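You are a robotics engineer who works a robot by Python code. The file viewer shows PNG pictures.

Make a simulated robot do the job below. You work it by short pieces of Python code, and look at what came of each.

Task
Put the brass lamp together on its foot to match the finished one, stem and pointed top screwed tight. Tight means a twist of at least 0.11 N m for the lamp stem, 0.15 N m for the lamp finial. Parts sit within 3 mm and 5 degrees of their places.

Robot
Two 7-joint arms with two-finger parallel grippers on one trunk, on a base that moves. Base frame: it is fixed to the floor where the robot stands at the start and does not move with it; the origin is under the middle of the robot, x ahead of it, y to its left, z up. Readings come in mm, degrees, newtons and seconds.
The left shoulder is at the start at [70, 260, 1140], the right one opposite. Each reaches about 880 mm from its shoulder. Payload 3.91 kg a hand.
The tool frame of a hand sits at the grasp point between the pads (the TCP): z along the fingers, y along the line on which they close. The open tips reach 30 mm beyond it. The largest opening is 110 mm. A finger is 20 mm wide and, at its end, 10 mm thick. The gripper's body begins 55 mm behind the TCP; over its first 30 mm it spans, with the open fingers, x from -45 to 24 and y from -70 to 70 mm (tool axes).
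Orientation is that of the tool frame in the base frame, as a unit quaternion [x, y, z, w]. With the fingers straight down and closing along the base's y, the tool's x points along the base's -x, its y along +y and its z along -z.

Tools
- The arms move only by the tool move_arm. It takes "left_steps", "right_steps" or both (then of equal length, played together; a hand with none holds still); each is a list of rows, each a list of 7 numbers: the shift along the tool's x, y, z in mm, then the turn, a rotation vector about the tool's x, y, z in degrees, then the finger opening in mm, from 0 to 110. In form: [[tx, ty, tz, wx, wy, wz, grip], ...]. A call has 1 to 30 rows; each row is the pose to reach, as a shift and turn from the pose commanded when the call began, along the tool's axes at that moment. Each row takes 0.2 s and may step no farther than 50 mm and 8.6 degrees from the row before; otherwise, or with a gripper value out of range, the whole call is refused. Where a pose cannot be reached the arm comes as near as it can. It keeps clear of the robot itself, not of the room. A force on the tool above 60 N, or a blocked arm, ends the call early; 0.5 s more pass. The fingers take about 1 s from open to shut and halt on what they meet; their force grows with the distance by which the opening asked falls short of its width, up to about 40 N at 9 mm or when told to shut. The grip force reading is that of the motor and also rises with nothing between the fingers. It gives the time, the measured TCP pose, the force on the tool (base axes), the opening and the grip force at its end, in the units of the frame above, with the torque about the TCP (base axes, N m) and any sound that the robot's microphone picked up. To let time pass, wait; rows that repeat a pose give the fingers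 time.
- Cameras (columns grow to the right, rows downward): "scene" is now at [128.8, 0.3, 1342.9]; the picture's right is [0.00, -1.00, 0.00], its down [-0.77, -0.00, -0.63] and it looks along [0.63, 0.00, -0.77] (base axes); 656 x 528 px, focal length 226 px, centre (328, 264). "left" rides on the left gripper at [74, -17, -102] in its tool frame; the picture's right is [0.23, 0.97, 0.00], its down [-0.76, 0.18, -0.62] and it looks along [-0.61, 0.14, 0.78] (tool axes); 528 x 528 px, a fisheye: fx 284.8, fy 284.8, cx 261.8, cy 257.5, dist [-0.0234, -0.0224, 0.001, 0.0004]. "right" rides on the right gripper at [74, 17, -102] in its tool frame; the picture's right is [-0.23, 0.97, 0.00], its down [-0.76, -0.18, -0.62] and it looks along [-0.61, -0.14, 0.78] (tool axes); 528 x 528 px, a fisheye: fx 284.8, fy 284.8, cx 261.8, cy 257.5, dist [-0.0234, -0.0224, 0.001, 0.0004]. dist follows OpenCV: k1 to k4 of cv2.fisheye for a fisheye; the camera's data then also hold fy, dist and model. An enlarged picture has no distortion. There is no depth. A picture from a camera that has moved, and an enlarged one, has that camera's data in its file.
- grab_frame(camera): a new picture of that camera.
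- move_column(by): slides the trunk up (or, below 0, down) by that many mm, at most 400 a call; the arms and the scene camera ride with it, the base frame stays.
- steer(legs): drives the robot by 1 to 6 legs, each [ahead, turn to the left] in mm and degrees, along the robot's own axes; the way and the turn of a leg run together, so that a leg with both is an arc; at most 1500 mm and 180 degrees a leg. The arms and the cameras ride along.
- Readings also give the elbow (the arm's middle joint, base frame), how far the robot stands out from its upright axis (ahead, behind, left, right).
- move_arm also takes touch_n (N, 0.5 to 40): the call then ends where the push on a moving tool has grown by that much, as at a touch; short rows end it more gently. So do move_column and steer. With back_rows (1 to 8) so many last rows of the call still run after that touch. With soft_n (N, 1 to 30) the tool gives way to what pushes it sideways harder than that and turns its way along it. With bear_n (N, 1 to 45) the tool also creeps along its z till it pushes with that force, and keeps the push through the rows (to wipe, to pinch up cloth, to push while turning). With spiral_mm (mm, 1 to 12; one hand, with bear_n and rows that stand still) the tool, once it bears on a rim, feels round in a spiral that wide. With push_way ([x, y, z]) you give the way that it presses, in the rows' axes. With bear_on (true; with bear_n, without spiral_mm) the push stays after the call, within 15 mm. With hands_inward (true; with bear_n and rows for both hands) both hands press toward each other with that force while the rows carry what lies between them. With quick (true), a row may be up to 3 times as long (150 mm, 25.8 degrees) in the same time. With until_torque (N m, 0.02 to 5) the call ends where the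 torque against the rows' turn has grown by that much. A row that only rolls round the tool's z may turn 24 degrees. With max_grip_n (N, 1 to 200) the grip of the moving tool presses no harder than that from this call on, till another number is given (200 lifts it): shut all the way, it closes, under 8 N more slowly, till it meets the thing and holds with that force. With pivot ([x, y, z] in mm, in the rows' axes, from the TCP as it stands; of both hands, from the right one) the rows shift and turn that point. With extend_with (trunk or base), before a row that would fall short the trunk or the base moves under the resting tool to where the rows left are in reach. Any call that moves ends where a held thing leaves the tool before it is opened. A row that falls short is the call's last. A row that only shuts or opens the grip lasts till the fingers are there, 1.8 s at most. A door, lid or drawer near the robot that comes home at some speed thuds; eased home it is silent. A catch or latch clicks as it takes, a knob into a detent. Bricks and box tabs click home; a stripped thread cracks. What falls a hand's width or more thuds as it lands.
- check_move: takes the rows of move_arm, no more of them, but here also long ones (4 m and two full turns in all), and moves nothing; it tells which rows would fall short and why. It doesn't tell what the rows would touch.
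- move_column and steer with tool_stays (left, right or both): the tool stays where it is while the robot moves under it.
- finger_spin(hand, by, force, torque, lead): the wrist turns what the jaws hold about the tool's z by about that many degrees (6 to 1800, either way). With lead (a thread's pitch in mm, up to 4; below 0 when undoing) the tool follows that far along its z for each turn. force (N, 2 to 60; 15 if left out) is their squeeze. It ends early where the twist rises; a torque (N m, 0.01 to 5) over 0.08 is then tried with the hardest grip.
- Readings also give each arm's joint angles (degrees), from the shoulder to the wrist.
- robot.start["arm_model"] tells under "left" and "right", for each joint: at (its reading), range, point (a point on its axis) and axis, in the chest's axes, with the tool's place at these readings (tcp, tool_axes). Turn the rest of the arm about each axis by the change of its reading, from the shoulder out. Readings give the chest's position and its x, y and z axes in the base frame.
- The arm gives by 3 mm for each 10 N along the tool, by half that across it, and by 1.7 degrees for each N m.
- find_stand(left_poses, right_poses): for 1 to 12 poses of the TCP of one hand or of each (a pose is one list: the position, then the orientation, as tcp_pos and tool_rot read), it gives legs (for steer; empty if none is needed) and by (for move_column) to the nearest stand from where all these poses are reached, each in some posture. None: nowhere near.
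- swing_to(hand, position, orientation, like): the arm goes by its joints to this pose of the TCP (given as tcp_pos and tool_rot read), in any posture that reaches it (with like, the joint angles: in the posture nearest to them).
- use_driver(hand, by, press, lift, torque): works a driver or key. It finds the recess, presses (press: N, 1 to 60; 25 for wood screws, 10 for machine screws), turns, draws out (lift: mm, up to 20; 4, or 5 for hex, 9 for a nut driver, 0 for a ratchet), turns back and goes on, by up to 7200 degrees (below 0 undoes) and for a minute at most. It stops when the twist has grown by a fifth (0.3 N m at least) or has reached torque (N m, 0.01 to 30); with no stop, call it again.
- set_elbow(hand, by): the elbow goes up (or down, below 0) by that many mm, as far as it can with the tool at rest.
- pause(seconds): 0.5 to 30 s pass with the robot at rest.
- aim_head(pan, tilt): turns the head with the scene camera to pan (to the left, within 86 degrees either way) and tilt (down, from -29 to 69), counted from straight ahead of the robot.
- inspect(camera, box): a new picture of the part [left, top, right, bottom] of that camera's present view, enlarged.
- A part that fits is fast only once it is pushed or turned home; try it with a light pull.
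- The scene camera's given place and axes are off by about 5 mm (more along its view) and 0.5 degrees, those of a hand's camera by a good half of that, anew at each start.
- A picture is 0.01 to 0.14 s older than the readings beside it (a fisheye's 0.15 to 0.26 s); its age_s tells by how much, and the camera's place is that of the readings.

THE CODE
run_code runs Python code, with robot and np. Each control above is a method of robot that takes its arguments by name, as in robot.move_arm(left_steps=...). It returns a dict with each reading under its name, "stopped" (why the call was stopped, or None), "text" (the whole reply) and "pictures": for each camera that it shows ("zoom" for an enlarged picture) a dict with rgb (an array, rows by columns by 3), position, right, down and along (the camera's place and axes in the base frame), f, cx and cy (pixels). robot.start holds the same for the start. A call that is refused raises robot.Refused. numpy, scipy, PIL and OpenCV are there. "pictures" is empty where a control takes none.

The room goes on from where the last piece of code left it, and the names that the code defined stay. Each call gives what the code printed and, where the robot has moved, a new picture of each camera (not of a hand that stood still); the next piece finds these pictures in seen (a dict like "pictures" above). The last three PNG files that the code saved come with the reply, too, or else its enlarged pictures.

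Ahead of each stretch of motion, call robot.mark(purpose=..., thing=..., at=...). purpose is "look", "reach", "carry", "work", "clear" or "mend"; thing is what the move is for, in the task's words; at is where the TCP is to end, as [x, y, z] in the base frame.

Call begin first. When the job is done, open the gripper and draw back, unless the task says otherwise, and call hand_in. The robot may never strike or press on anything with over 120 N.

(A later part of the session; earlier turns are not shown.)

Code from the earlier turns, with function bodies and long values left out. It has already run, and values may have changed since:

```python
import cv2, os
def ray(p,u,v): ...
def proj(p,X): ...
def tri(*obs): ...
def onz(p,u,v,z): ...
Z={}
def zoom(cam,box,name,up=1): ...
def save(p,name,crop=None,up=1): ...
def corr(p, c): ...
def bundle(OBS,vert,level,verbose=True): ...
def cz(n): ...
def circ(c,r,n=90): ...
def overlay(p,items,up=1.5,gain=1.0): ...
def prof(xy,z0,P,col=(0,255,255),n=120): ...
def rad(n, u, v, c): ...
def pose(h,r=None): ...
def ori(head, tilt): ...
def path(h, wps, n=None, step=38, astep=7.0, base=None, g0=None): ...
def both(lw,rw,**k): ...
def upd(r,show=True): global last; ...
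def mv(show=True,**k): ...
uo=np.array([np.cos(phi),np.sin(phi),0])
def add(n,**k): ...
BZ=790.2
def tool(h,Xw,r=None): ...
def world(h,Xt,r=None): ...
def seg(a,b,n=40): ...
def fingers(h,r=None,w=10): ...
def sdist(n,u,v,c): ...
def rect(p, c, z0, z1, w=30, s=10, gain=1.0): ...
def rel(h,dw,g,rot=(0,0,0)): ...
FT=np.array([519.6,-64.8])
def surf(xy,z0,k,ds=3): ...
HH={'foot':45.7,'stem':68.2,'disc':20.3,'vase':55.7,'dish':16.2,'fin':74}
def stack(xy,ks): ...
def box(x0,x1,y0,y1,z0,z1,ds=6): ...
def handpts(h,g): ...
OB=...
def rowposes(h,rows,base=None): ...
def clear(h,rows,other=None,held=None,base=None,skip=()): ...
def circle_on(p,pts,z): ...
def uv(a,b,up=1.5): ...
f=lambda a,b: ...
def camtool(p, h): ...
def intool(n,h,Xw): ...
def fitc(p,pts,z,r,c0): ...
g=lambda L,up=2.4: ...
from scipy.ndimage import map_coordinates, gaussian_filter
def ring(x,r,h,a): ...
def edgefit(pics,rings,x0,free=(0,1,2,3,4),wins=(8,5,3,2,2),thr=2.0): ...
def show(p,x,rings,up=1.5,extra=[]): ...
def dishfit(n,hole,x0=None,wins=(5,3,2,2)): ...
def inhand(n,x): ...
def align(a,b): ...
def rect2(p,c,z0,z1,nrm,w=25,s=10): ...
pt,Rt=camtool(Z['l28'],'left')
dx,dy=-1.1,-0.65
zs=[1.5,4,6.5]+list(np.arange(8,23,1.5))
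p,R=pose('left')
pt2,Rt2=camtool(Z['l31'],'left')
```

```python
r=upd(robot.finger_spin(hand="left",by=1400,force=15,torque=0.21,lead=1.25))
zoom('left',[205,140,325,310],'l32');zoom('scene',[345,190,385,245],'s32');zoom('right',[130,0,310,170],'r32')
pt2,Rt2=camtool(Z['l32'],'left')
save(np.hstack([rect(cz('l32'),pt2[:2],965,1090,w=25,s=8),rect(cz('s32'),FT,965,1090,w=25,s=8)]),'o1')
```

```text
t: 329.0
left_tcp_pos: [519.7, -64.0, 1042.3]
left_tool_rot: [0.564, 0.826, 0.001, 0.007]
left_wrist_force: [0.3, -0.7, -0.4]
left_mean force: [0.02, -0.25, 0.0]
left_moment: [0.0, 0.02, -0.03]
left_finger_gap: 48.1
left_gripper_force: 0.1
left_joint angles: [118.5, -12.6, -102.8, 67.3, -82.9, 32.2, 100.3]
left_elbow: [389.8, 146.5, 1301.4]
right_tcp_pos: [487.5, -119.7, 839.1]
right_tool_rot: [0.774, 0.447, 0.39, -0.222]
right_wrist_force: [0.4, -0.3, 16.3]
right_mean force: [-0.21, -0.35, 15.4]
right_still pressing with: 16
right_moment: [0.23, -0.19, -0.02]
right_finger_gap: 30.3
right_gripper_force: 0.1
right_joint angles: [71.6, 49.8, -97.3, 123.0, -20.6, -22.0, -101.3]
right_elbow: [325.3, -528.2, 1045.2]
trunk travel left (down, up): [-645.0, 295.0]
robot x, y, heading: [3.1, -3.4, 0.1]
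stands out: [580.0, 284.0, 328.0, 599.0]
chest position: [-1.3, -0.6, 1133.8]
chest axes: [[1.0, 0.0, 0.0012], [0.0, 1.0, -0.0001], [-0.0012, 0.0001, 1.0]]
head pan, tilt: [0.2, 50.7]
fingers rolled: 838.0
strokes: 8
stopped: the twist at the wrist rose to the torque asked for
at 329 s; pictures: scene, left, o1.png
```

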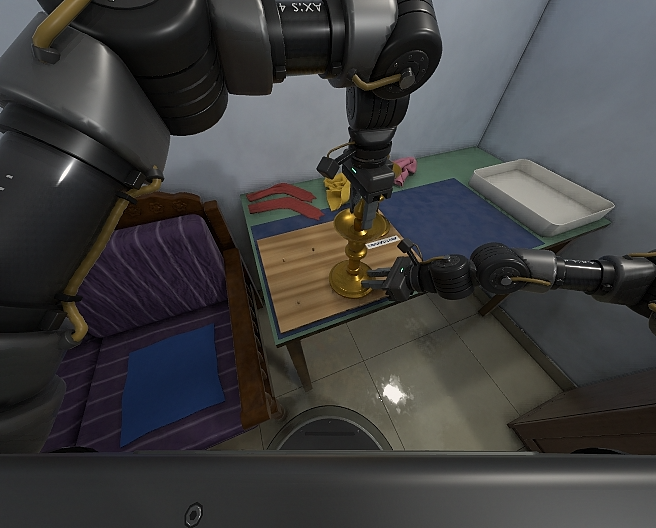

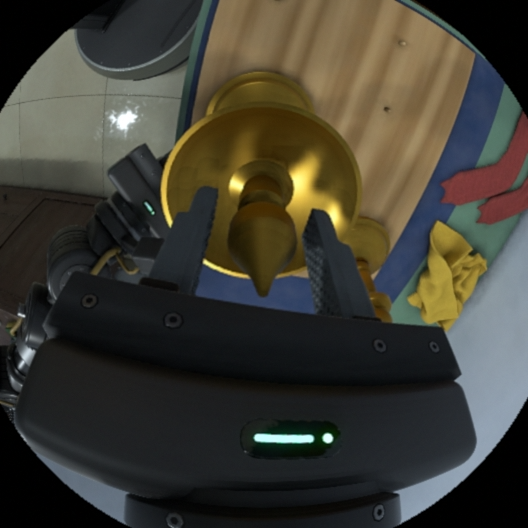

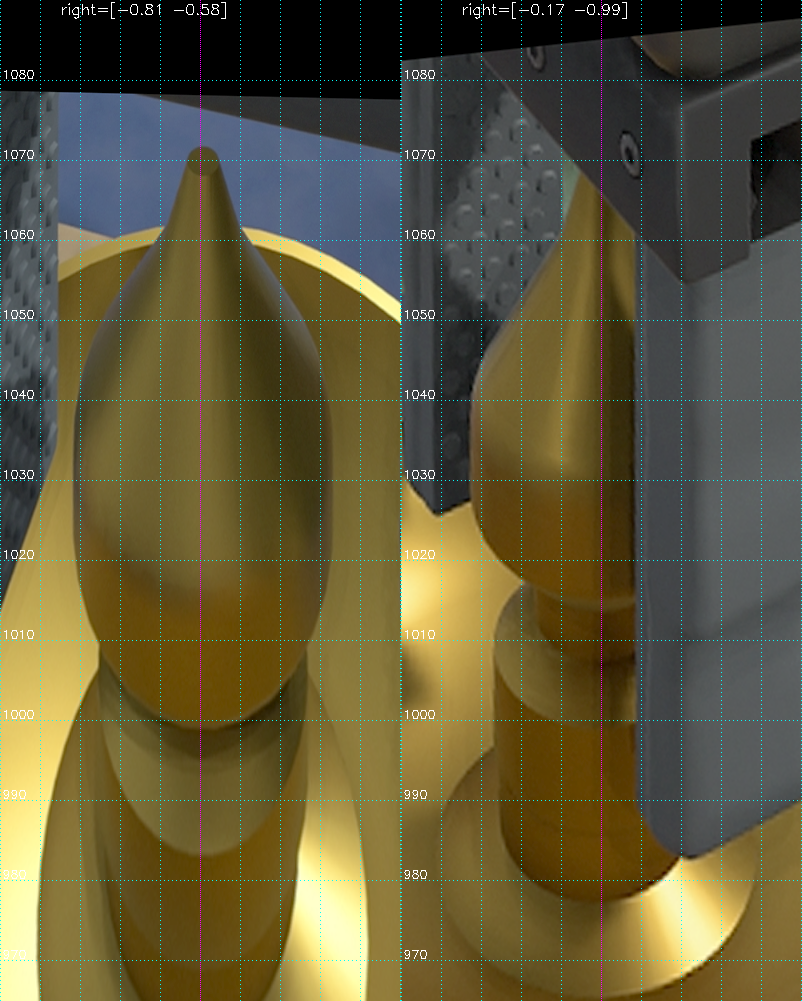

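```python
a=rect(cz('r31'),FT,800,905,w=30,s=8,gain=1.2);b=rect(cz('r32'),FT,800,905,w=30,s=8,gain=1.2);c=rect(cz('r8'),FT,800,905,w=30,s=8,gain=1.2)
save(np.hstack([c,a,b]),'o1')
def hp(p):
    g=p['rgb'].astype(float).mean(2);return np.clip(128+14*(gaussian_filter(g,1.0)-gaussian_filter(g,4)),0,255).astype(np.uint8)
save(np.hstack([hp(Z['r30']),hp(Z['r31']),hp(Z['r32'])])[250:],'o2',up=1.25)
print([k for k in r.keys()])
```

```text
['stopped', 'text', 't', 'left_tcp_pos', 'left_tool_rot', 'left_wrist_force', 'left_mean force', 'left_moment', 'left_finger_gap', 'left_gripper_force', 'left_joint angles', 'left_elbow', 'right_tcp_pos', 'right_tool_rot', 'right_wrist_force', 'right_mean force', 'right_still pressing with', 'right_moment', 'right_finger_gap', 'right_gripper_force', 'right_joint angles', 'right_elbow', 'trunk travel left (down, up)', 'robot x, y, heading', 'stands out', 'chest position', 'chest axes', 'head pan, tilt', 'fingers rolled', 'strokes', 'pictures']
at 329 s; pictures: o1.png, o2.png
```

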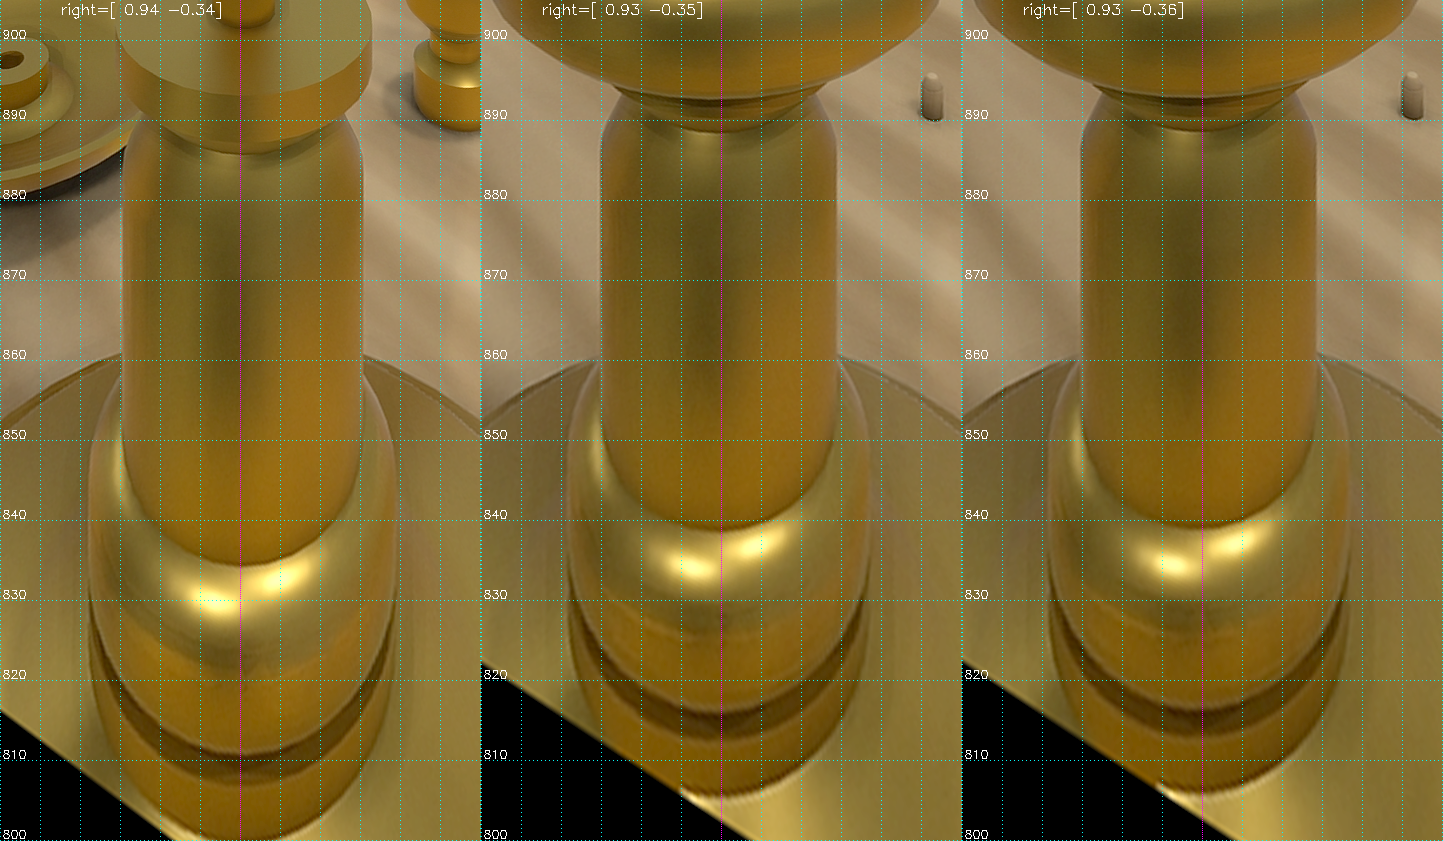

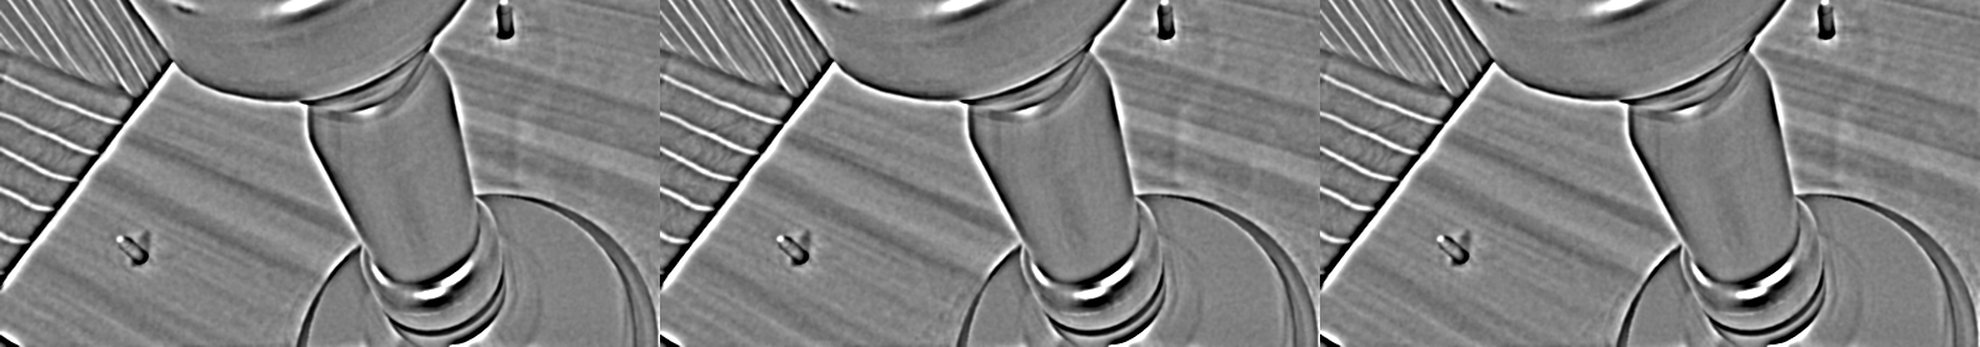

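```python
OB['lamp']=stack(FT,['foot','stem','disc','vase','dish','fin'])
pl,Rl=pose('left');pr,Rr=pose('right')
lw=[(pl+[0,0,50],Rl,60),(pl+[-3,18,82],Rl,66),(pl+[-25,190,95],Rl,80)]
rw=[(pr+uo*14+[0,0,16],Rr,32),(pr+uo*70+[0,0,45],Rr,50),(pr+uo*125+[0,0,70],Rr,70)]
m=both(lw,rw,step=30,gl=48,gr=30)
print(len(m['left_steps']));print('L',clear('left',m['left_steps'],other=m['right_steps']));print('R',clear('right',m['right_steps'],other=m['left_steps']))
ck=robot.check_move(**m)['text'];print(ck)
if ck.startswith('every'):
    robot.mark(purpose="clear",thing="finished brass lamp",at=[float(a) for a in lw[-1][0]])
    r=mv(**m)
    zoom('scene',[310,140,430,305],'s33');zoom('scene',[320,195,400,305],'s33b')
    it=[];z=BZ
    for k in ['foot','stem','disc','vase','dish','fin']:
        P={'foot':[(68,8),(19,45.7)],'stem':[(19.5,8)],'disc':[(28.1,10)],'vase':[(21,17.5)],'dish':[(57.5,22),(11.85,16.2)],'fin':[(12.8,13),(2.2,74)]}[k]
        it+=prof(FT,z,P,n=90);z+=HH[k]
    save(np.hstack([overlay(cz('s33'),[],up=1.5),overlay(cz('s33b'),it,up=1.5)]),'o1')
```

```text
11
L {'finished': (149.1, 'fing', 0), 'lamp': (10.2, 'fing', 0), 'hand': (62.7, 'fing', 0), 'board': (237.1, 'fing', 0)}
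R {'finished': (163.0, 'fing', 0), 'lamp': (8.6, 'fing', 0), 'hand': (62.7, 'cam', 0), 'board': (29.5, 'fing', 0)}
every row is in reach
t: 332.6
left_tcp_pos: [496.5, 125.9, 1138.8]
left_tool_rot: [0.564, 0.826, -0.002, 0.006]
left_wrist_force: [-0.5, -0.3, 0.7]
left_moment: [-0.01, 0.0, 0.01]
left_finger_gap: 79.2
left_gripper_force: 0.0
left_joint angles: [138.8, 13.5, -115.6, 95.9, -72.3, 45.3, 100.4]
left_elbow: [325.1, 322.2, 1405.6]
right_tcp_pos: [424.9, -226.4, 905.3]
right_tool_rot: [0.778, 0.45, 0.38, -0.218]
right_wrist_force: [0.2, -0.4, 0.1]
right_moment: [0.0, 0.01, -0.01]
right_finger_gap: 70.0
right_gripper_force: 0.0
right_joint angles: [79.2, 72.7, -94.5, 137.1, -28.9, -10.9, -98.2]
right_elbow: [209.0, -612.3, 1104.8]
left joints allow a turn about the tool's z of: [290.0, -70.0]
right joints allow a turn about the tool's z of: [270.0, -70.0]
trunk travel left (down, up): [-645.0, 295.0]
robot x, y, heading: [3.1, -3.4, 0.1]
stands out: [556.0, 284.0, 392.0, 680.0]
chest position: [1.1, -1.3, 1134.2]
chest axes: [[1.0, 0.0, -0.0001], [0.0, 1.0, 0.0001], [0.0001, -0.0001, 1.0]]
head pan, tilt: [0.2, 50.7]
at 333 s; pictures: scene, right, left, o1.png
```

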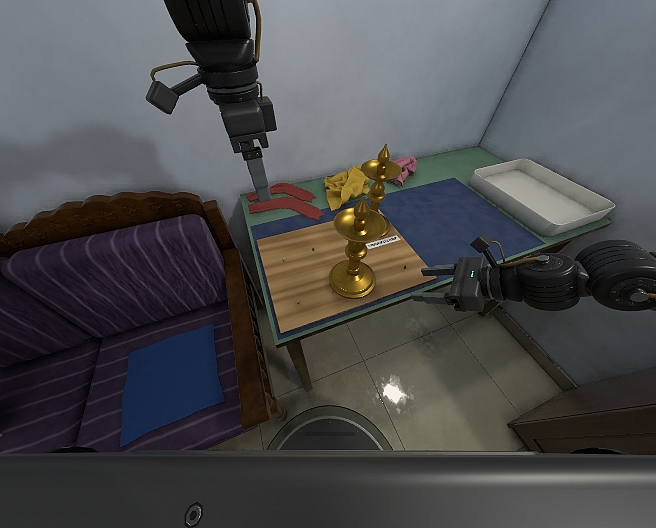

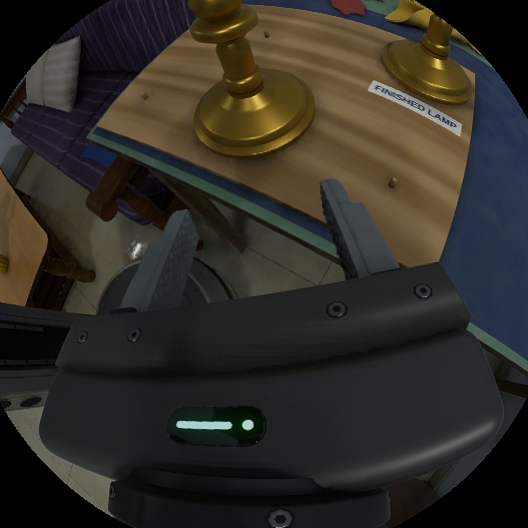

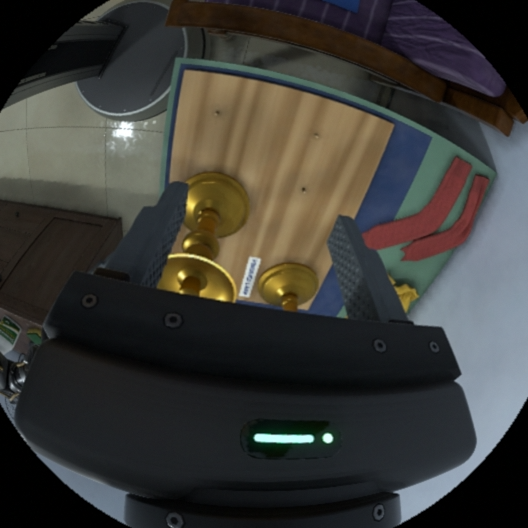

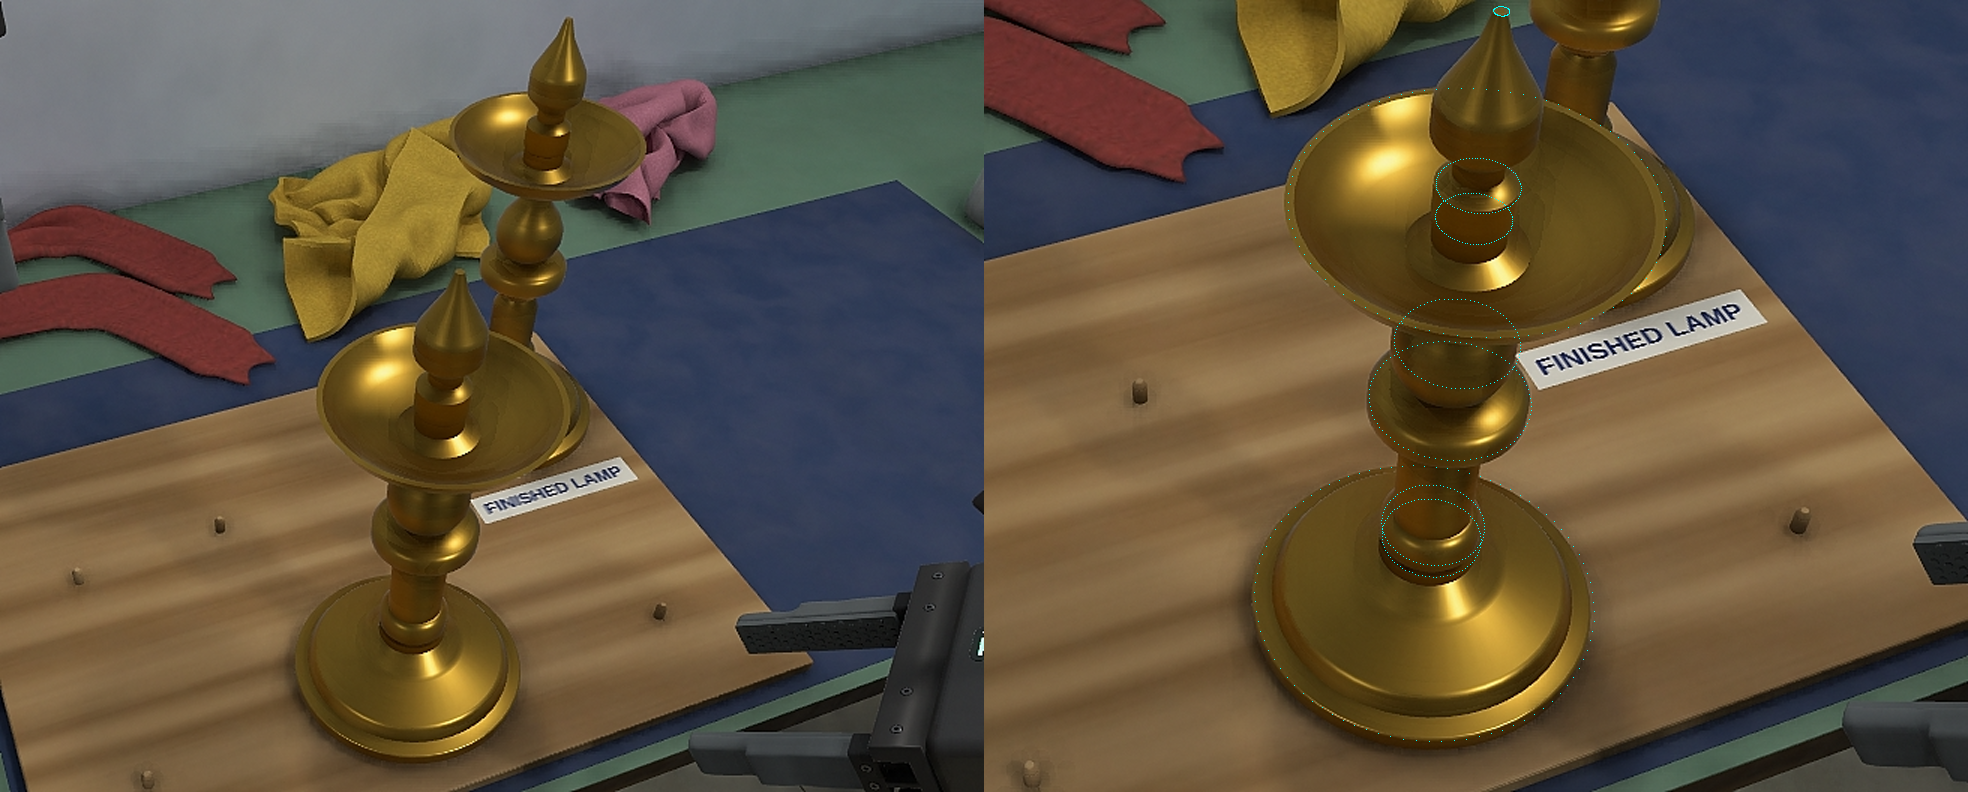

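Request:
hand_in()

```text
Handed in.
```

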